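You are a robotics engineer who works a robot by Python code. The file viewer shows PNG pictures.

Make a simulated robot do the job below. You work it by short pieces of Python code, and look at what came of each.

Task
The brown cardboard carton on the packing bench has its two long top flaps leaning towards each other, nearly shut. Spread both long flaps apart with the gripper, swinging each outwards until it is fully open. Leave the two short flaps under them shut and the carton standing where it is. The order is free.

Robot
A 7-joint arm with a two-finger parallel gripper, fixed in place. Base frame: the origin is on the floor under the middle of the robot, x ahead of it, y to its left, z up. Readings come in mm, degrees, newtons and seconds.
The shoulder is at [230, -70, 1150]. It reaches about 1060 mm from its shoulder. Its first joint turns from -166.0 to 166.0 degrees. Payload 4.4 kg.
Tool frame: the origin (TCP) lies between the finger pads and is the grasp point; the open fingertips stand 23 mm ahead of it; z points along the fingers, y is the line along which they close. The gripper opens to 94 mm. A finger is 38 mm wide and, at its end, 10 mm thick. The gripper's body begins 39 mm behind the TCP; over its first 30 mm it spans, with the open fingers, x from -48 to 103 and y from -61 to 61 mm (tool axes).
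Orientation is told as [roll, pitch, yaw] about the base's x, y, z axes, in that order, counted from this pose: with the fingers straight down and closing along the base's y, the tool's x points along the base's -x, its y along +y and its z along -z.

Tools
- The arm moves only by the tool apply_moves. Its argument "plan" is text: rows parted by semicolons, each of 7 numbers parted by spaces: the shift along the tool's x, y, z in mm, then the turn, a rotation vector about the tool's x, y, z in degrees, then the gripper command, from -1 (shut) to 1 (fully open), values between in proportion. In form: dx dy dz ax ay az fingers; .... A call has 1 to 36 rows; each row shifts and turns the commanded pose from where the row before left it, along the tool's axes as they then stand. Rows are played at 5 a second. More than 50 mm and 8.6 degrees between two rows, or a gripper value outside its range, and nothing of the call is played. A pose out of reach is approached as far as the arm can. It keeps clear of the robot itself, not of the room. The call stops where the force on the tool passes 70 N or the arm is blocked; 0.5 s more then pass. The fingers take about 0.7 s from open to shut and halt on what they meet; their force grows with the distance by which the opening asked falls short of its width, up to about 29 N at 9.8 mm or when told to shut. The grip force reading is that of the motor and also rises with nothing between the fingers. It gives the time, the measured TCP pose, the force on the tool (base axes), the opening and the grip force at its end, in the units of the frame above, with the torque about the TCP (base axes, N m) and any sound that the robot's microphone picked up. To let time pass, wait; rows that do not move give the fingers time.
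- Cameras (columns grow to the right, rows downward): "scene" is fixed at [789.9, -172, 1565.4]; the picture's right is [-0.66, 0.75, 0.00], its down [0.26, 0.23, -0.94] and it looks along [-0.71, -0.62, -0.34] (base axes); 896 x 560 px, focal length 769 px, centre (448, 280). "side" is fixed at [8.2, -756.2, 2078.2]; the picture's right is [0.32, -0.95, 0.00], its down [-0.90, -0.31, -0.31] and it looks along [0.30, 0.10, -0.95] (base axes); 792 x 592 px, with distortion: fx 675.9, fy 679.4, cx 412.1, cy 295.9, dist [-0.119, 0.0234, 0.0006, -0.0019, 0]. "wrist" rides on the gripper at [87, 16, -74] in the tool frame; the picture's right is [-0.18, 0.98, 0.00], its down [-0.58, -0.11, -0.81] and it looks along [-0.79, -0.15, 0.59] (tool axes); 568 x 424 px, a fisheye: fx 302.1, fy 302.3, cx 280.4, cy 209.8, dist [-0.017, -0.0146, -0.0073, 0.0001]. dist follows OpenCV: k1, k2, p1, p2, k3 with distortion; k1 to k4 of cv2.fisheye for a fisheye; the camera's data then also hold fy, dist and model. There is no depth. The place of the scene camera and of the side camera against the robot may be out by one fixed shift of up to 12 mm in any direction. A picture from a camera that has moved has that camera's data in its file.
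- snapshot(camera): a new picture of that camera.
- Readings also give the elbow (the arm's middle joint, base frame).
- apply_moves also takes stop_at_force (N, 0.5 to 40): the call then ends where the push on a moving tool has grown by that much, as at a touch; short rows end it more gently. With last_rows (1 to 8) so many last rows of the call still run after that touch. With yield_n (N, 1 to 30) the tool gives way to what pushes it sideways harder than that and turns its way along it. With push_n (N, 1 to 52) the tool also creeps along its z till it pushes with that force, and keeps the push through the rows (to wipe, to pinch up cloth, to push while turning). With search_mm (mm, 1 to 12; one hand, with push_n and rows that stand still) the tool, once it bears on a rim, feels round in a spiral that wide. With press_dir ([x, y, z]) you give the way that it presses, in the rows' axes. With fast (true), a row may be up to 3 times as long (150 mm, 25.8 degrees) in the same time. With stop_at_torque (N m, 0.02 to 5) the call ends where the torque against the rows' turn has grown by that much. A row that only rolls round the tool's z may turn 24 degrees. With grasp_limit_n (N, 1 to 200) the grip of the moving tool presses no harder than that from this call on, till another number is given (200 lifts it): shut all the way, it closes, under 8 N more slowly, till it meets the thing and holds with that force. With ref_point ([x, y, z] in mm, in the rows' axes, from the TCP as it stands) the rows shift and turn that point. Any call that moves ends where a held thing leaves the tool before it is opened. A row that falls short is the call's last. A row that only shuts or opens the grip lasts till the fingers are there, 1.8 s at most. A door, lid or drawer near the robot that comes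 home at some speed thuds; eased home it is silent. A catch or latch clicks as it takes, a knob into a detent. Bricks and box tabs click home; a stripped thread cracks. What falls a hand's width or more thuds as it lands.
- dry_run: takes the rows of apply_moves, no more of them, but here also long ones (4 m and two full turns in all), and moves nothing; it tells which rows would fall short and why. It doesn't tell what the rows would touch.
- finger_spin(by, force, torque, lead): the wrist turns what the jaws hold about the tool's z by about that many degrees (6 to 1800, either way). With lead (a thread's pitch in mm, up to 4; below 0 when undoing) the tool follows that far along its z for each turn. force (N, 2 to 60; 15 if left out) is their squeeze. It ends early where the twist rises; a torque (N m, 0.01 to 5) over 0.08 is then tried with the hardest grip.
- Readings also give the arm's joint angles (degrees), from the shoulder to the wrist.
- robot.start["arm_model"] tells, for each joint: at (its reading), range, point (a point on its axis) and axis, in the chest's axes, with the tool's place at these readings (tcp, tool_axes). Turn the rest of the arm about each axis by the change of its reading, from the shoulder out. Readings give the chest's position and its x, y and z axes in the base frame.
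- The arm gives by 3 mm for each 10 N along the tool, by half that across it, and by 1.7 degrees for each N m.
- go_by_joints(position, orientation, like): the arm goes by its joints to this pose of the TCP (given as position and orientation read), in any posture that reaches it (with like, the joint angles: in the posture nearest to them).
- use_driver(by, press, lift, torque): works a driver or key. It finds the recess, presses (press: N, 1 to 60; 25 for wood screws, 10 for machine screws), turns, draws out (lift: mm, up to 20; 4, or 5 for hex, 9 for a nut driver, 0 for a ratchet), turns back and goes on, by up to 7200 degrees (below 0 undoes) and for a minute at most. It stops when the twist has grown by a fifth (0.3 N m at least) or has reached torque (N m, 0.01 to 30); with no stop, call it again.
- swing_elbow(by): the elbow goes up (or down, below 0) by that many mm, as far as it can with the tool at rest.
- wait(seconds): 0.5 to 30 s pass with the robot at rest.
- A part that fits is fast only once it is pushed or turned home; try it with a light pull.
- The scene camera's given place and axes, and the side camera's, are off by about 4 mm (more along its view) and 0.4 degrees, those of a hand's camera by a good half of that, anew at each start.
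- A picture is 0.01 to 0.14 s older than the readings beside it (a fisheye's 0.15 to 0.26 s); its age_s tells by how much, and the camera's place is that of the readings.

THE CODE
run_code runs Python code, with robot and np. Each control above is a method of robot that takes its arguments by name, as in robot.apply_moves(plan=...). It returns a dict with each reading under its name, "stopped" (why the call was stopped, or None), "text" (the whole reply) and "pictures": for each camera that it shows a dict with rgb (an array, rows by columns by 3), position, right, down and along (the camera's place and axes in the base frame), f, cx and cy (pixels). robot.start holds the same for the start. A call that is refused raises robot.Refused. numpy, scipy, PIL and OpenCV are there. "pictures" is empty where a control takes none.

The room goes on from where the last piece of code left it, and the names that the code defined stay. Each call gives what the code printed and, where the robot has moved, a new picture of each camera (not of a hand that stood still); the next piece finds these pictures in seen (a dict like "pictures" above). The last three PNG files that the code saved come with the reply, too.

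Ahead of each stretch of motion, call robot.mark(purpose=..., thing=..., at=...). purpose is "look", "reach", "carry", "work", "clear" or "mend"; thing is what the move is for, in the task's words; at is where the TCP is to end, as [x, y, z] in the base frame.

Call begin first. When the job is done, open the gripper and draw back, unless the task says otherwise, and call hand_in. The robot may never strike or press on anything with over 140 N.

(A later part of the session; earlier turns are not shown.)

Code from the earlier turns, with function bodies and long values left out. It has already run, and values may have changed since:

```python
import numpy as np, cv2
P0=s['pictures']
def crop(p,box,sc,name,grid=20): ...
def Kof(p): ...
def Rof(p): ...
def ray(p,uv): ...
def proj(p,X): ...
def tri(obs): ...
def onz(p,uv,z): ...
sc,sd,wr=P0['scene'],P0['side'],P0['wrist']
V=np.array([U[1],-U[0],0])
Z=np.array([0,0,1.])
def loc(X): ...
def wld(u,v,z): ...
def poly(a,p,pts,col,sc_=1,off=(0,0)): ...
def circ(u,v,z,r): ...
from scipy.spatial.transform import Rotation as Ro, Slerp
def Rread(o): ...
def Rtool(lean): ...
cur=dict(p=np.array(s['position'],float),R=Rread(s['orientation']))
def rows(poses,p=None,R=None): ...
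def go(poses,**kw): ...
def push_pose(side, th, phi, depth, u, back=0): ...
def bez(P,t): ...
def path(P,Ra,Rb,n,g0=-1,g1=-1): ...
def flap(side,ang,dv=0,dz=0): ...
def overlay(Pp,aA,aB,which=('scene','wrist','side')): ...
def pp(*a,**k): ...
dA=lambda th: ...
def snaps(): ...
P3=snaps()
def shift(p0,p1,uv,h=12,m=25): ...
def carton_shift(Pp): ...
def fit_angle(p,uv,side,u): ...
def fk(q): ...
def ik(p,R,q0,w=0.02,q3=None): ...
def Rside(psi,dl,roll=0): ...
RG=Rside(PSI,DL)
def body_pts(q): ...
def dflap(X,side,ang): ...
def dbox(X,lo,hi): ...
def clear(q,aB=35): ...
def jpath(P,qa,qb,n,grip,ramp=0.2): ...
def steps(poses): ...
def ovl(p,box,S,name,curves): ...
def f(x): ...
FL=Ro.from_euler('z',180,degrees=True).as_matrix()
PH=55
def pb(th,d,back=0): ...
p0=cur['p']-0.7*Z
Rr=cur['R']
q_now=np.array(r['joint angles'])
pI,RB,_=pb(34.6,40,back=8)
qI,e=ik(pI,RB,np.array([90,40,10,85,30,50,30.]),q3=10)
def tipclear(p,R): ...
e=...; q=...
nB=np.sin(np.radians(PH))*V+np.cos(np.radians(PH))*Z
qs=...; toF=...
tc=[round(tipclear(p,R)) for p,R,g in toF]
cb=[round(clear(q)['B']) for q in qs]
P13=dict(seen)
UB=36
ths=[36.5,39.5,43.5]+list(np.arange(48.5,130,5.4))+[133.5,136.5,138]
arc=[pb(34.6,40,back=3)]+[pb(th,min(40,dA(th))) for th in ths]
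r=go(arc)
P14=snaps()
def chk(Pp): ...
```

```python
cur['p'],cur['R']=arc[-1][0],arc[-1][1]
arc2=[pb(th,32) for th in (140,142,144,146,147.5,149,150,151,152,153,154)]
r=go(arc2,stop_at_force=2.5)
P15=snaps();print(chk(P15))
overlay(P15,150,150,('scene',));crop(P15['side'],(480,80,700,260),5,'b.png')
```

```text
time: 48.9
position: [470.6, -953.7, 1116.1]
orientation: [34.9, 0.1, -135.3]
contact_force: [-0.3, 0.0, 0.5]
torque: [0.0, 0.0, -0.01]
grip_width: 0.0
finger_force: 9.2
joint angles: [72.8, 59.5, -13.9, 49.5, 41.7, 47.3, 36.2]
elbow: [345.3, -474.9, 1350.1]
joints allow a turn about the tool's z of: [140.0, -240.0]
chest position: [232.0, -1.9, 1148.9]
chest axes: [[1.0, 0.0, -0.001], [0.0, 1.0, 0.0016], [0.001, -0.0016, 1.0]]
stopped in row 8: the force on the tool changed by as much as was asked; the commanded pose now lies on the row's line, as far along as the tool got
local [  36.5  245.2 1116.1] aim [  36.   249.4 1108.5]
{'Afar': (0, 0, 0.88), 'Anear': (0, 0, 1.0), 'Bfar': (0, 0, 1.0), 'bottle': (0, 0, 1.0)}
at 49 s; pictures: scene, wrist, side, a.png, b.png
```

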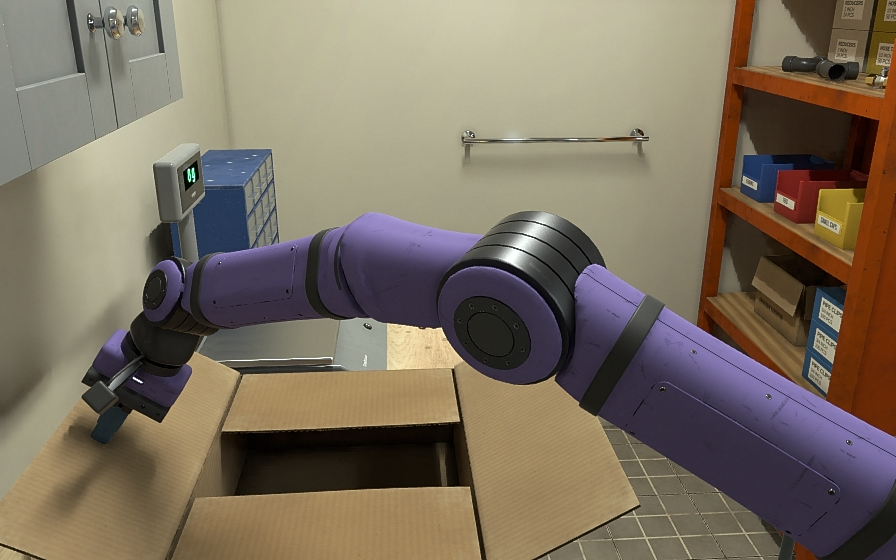

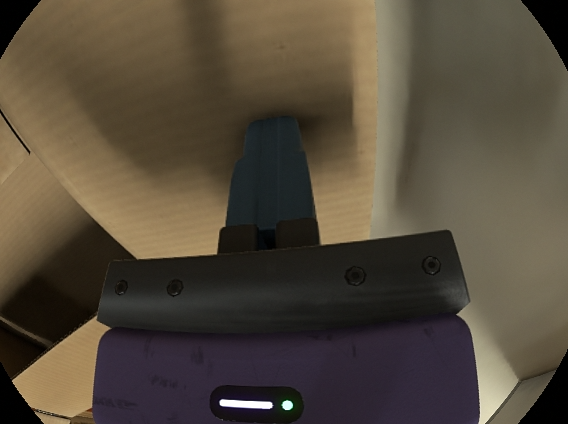

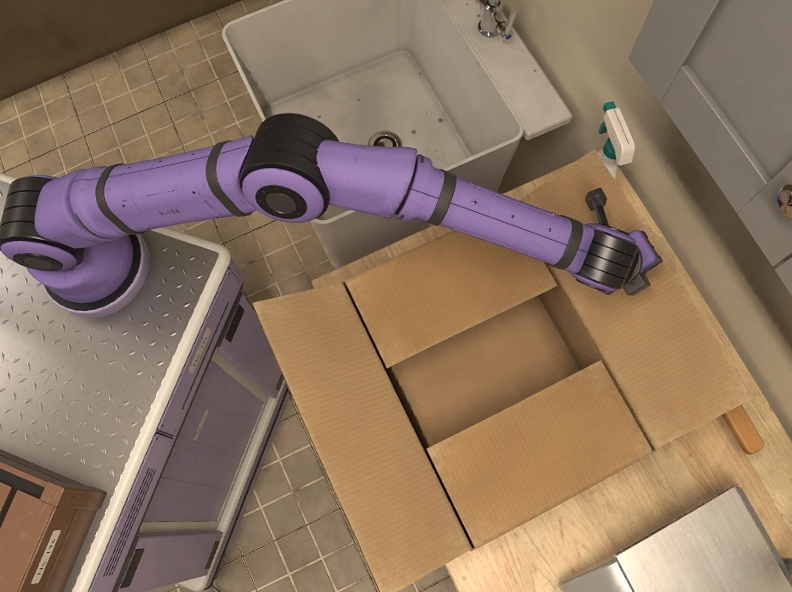

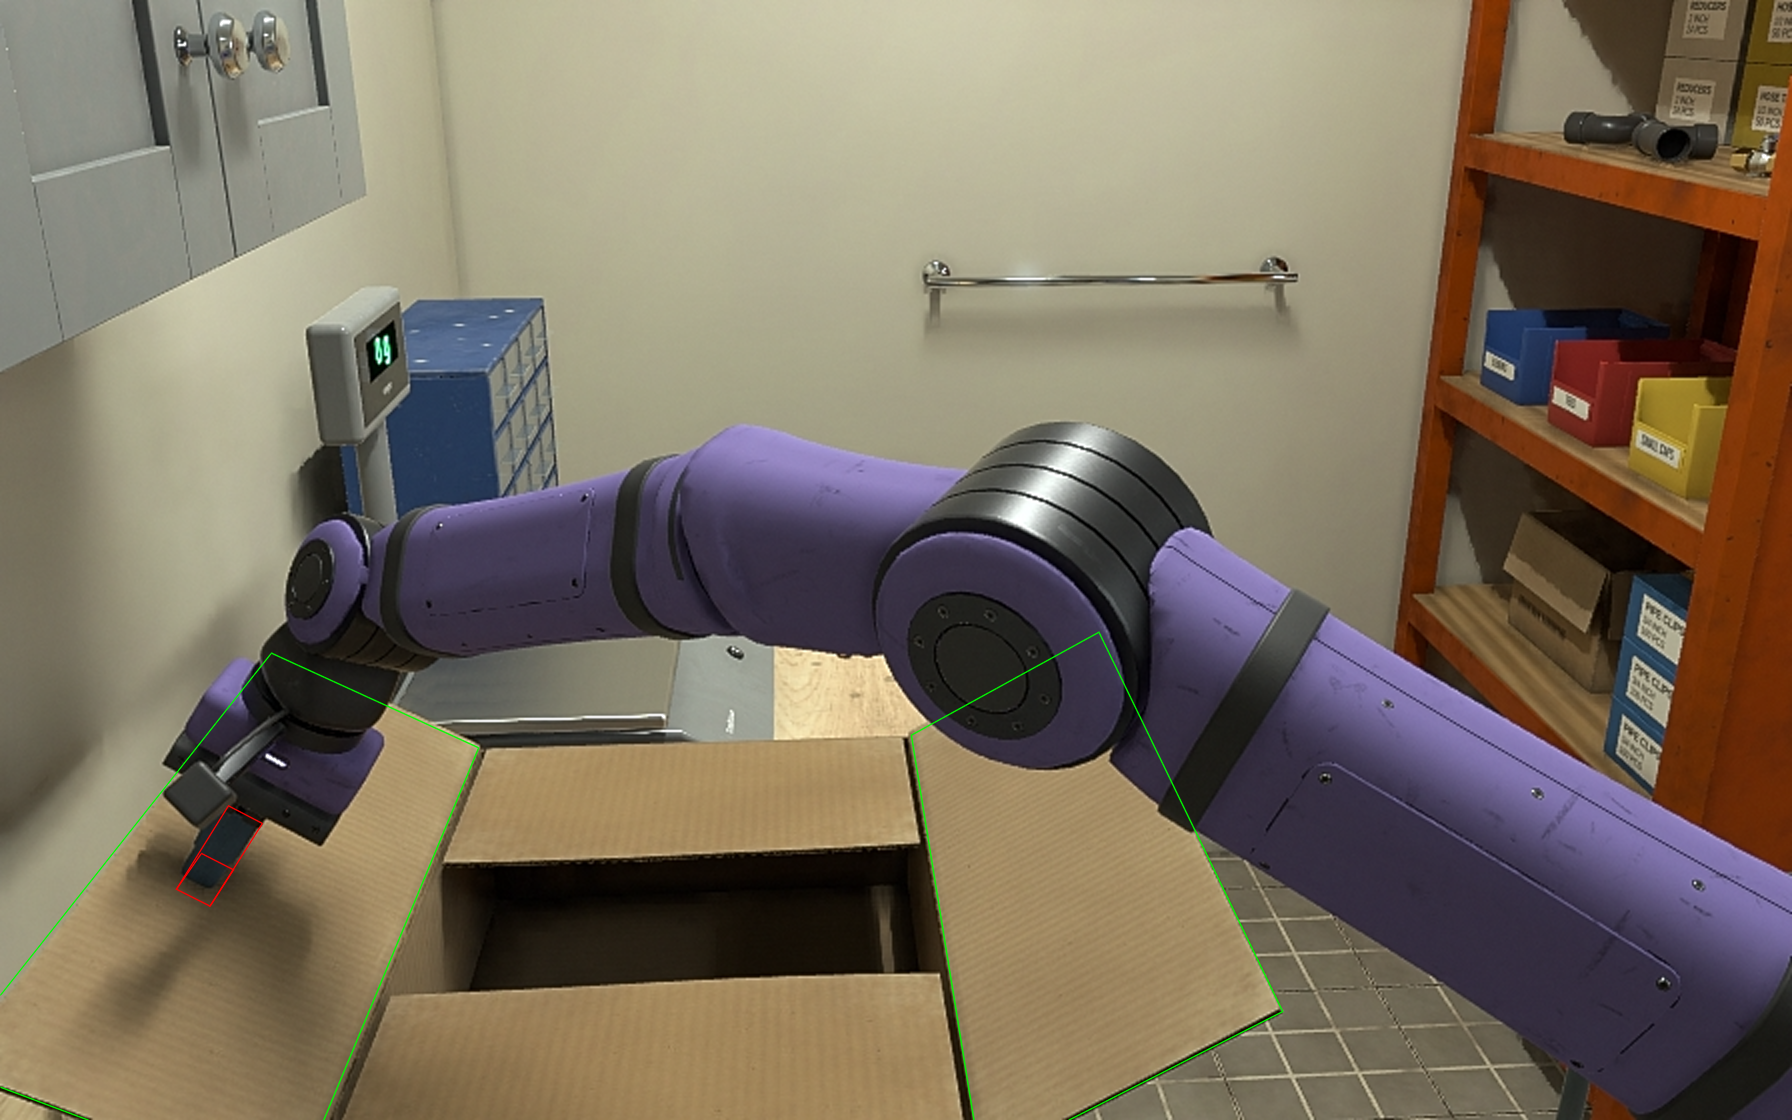

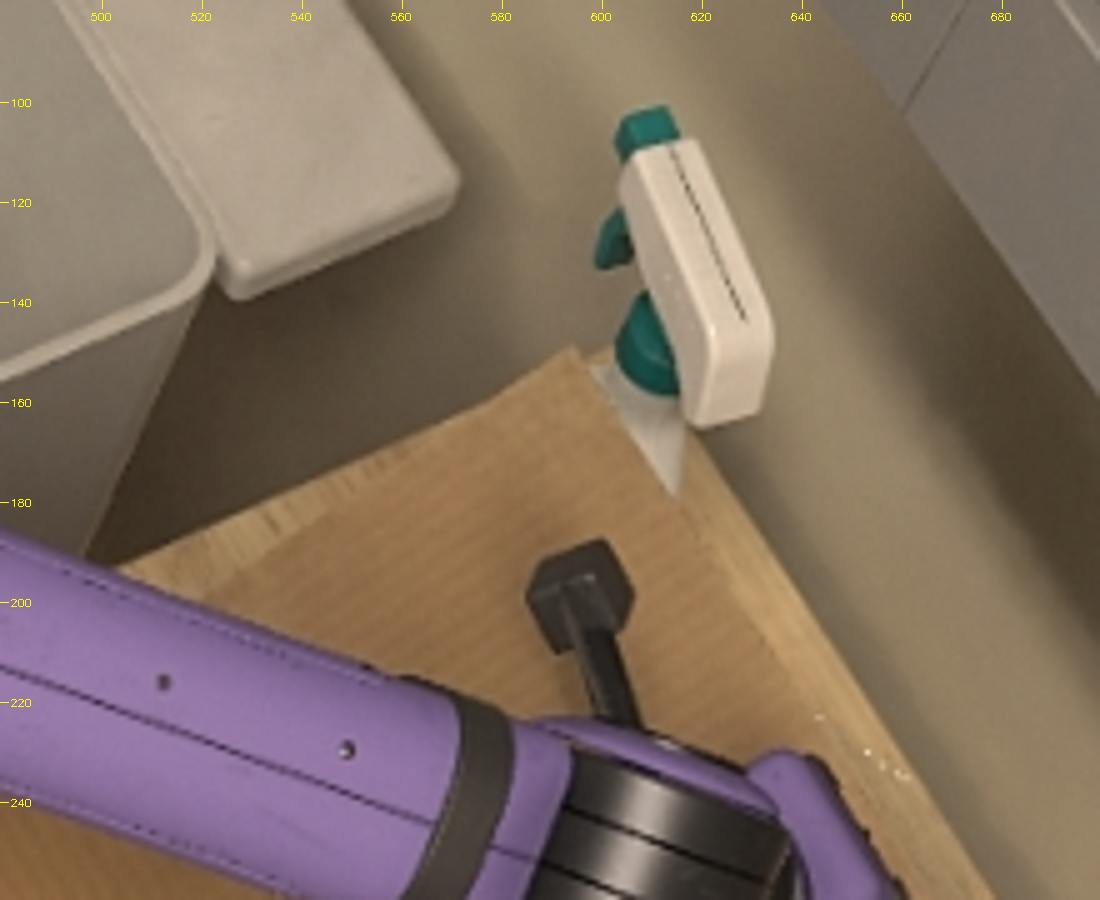

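```python
END=wld(36,30,1310)
out=path([cur['p'],cur['p']-110*RB[:,2],END],cur['R'],RB,12)
out=[(p,R,-1 if i<3 else 1) for i,(p,R,_) in enumerate(out)]
robot.mark(purpose='clear',thing='long flap on the wall side',at=[float(x) for x in END])
r=go(out,grasp_limit_n=200)
P16=snaps();print(chk(P16))
print('carton vs start',shift(P0['side'],P16['side'],(582,492),h=6,m=4),shift(P3['side'],P16['side'],(428,447)),shift(P3['scene'],P16['scene'],(458,423)))
print('bottle moved',loc(onz(sd,(614,109),1168))-loc(onz(sd,(599,115),1168)))
overlay(P16,150,150,('scene','side'))
```

```text
time: 51.7
position: [318.9, -800.6, 1312.3]
orientation: [35.1, -0.2, -135.3]
contact_force: [0.1, 0.5, 0.0]
torque: [-0.02, 0.02, -0.01]
grip_width: 94.4
finger_force: 0.0
joint angles: [78.6, 28.1, -15.0, 80.4, 40.4, 52.5, 25.4]
elbow: [269.2, -322.4, 1543.1]
joints allow a turn about the tool's z of: [160.0, -260.0]
chest position: [231.8, -1.5, 1148.9]
chest axes: [[1.0, 0.0, -0.0009], [0.0, 1.0, 0.0013], [0.0009, -0.0013, 1.0]]
local [  37.2   29.7 1312.3] aim [  36.   30. 1310.]
{'Afar': (0, 0, 1.0), 'Anear': (0, 0, 1.0), 'Bfar': (0, 0, 1.0), 'bottle': (0, 0, 1.0)}
carton vs start (0, 0, 0.98) (-1, 0, 0.89) (1, 0, 0.9)
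bottle moved [-0.7 28.3  0. ]
at 52 s; pictures: scene, wrist, side, a.png, b.png
```

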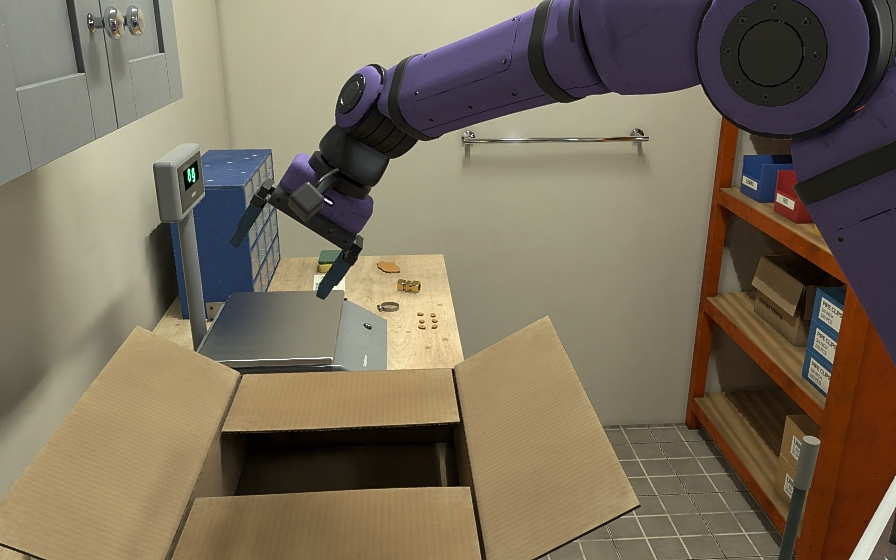

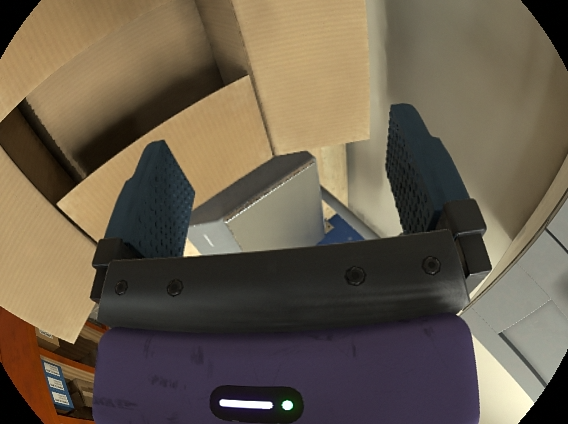

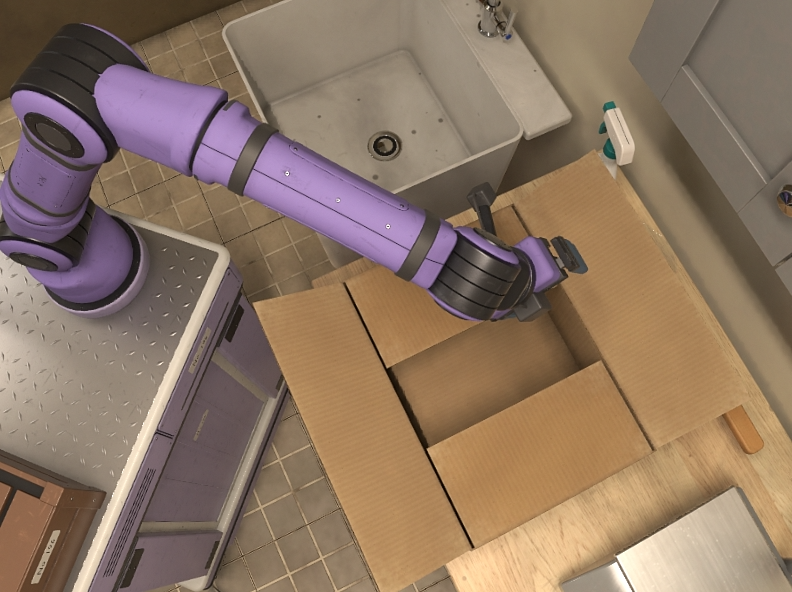

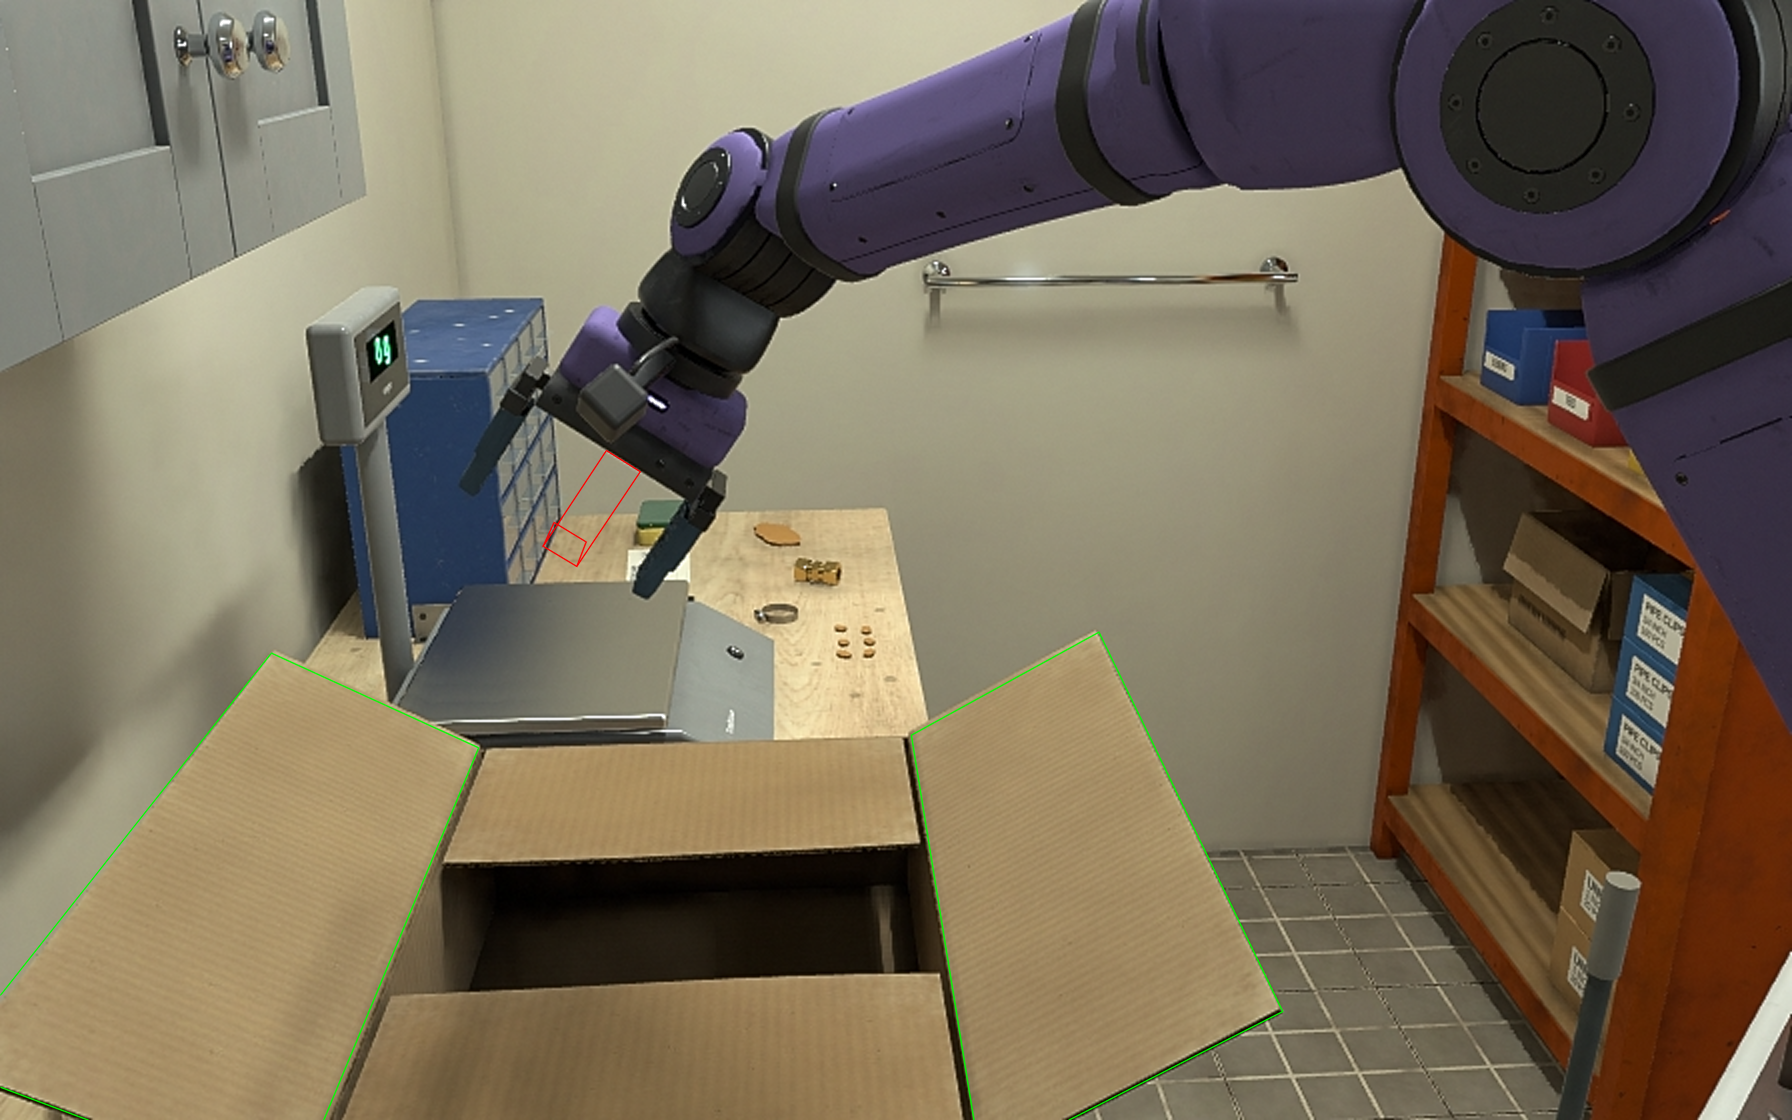

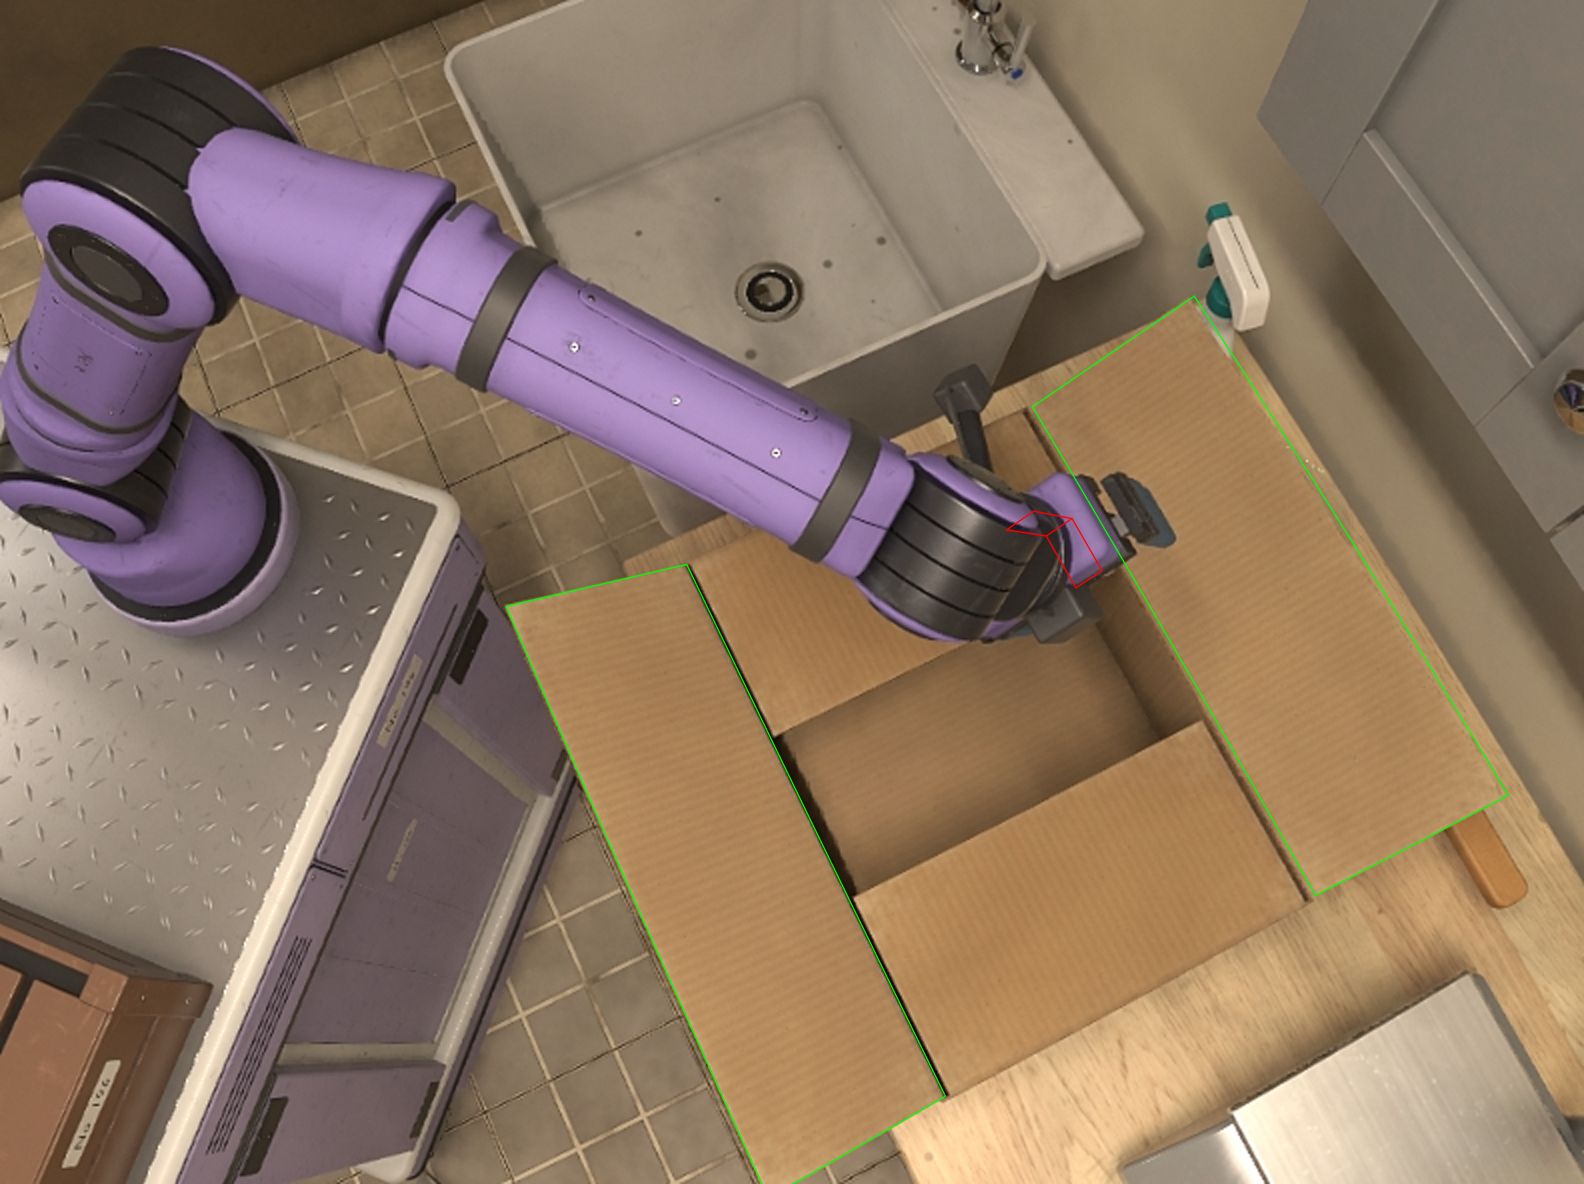

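Request:
hand_in()

```text
Handed in.
```

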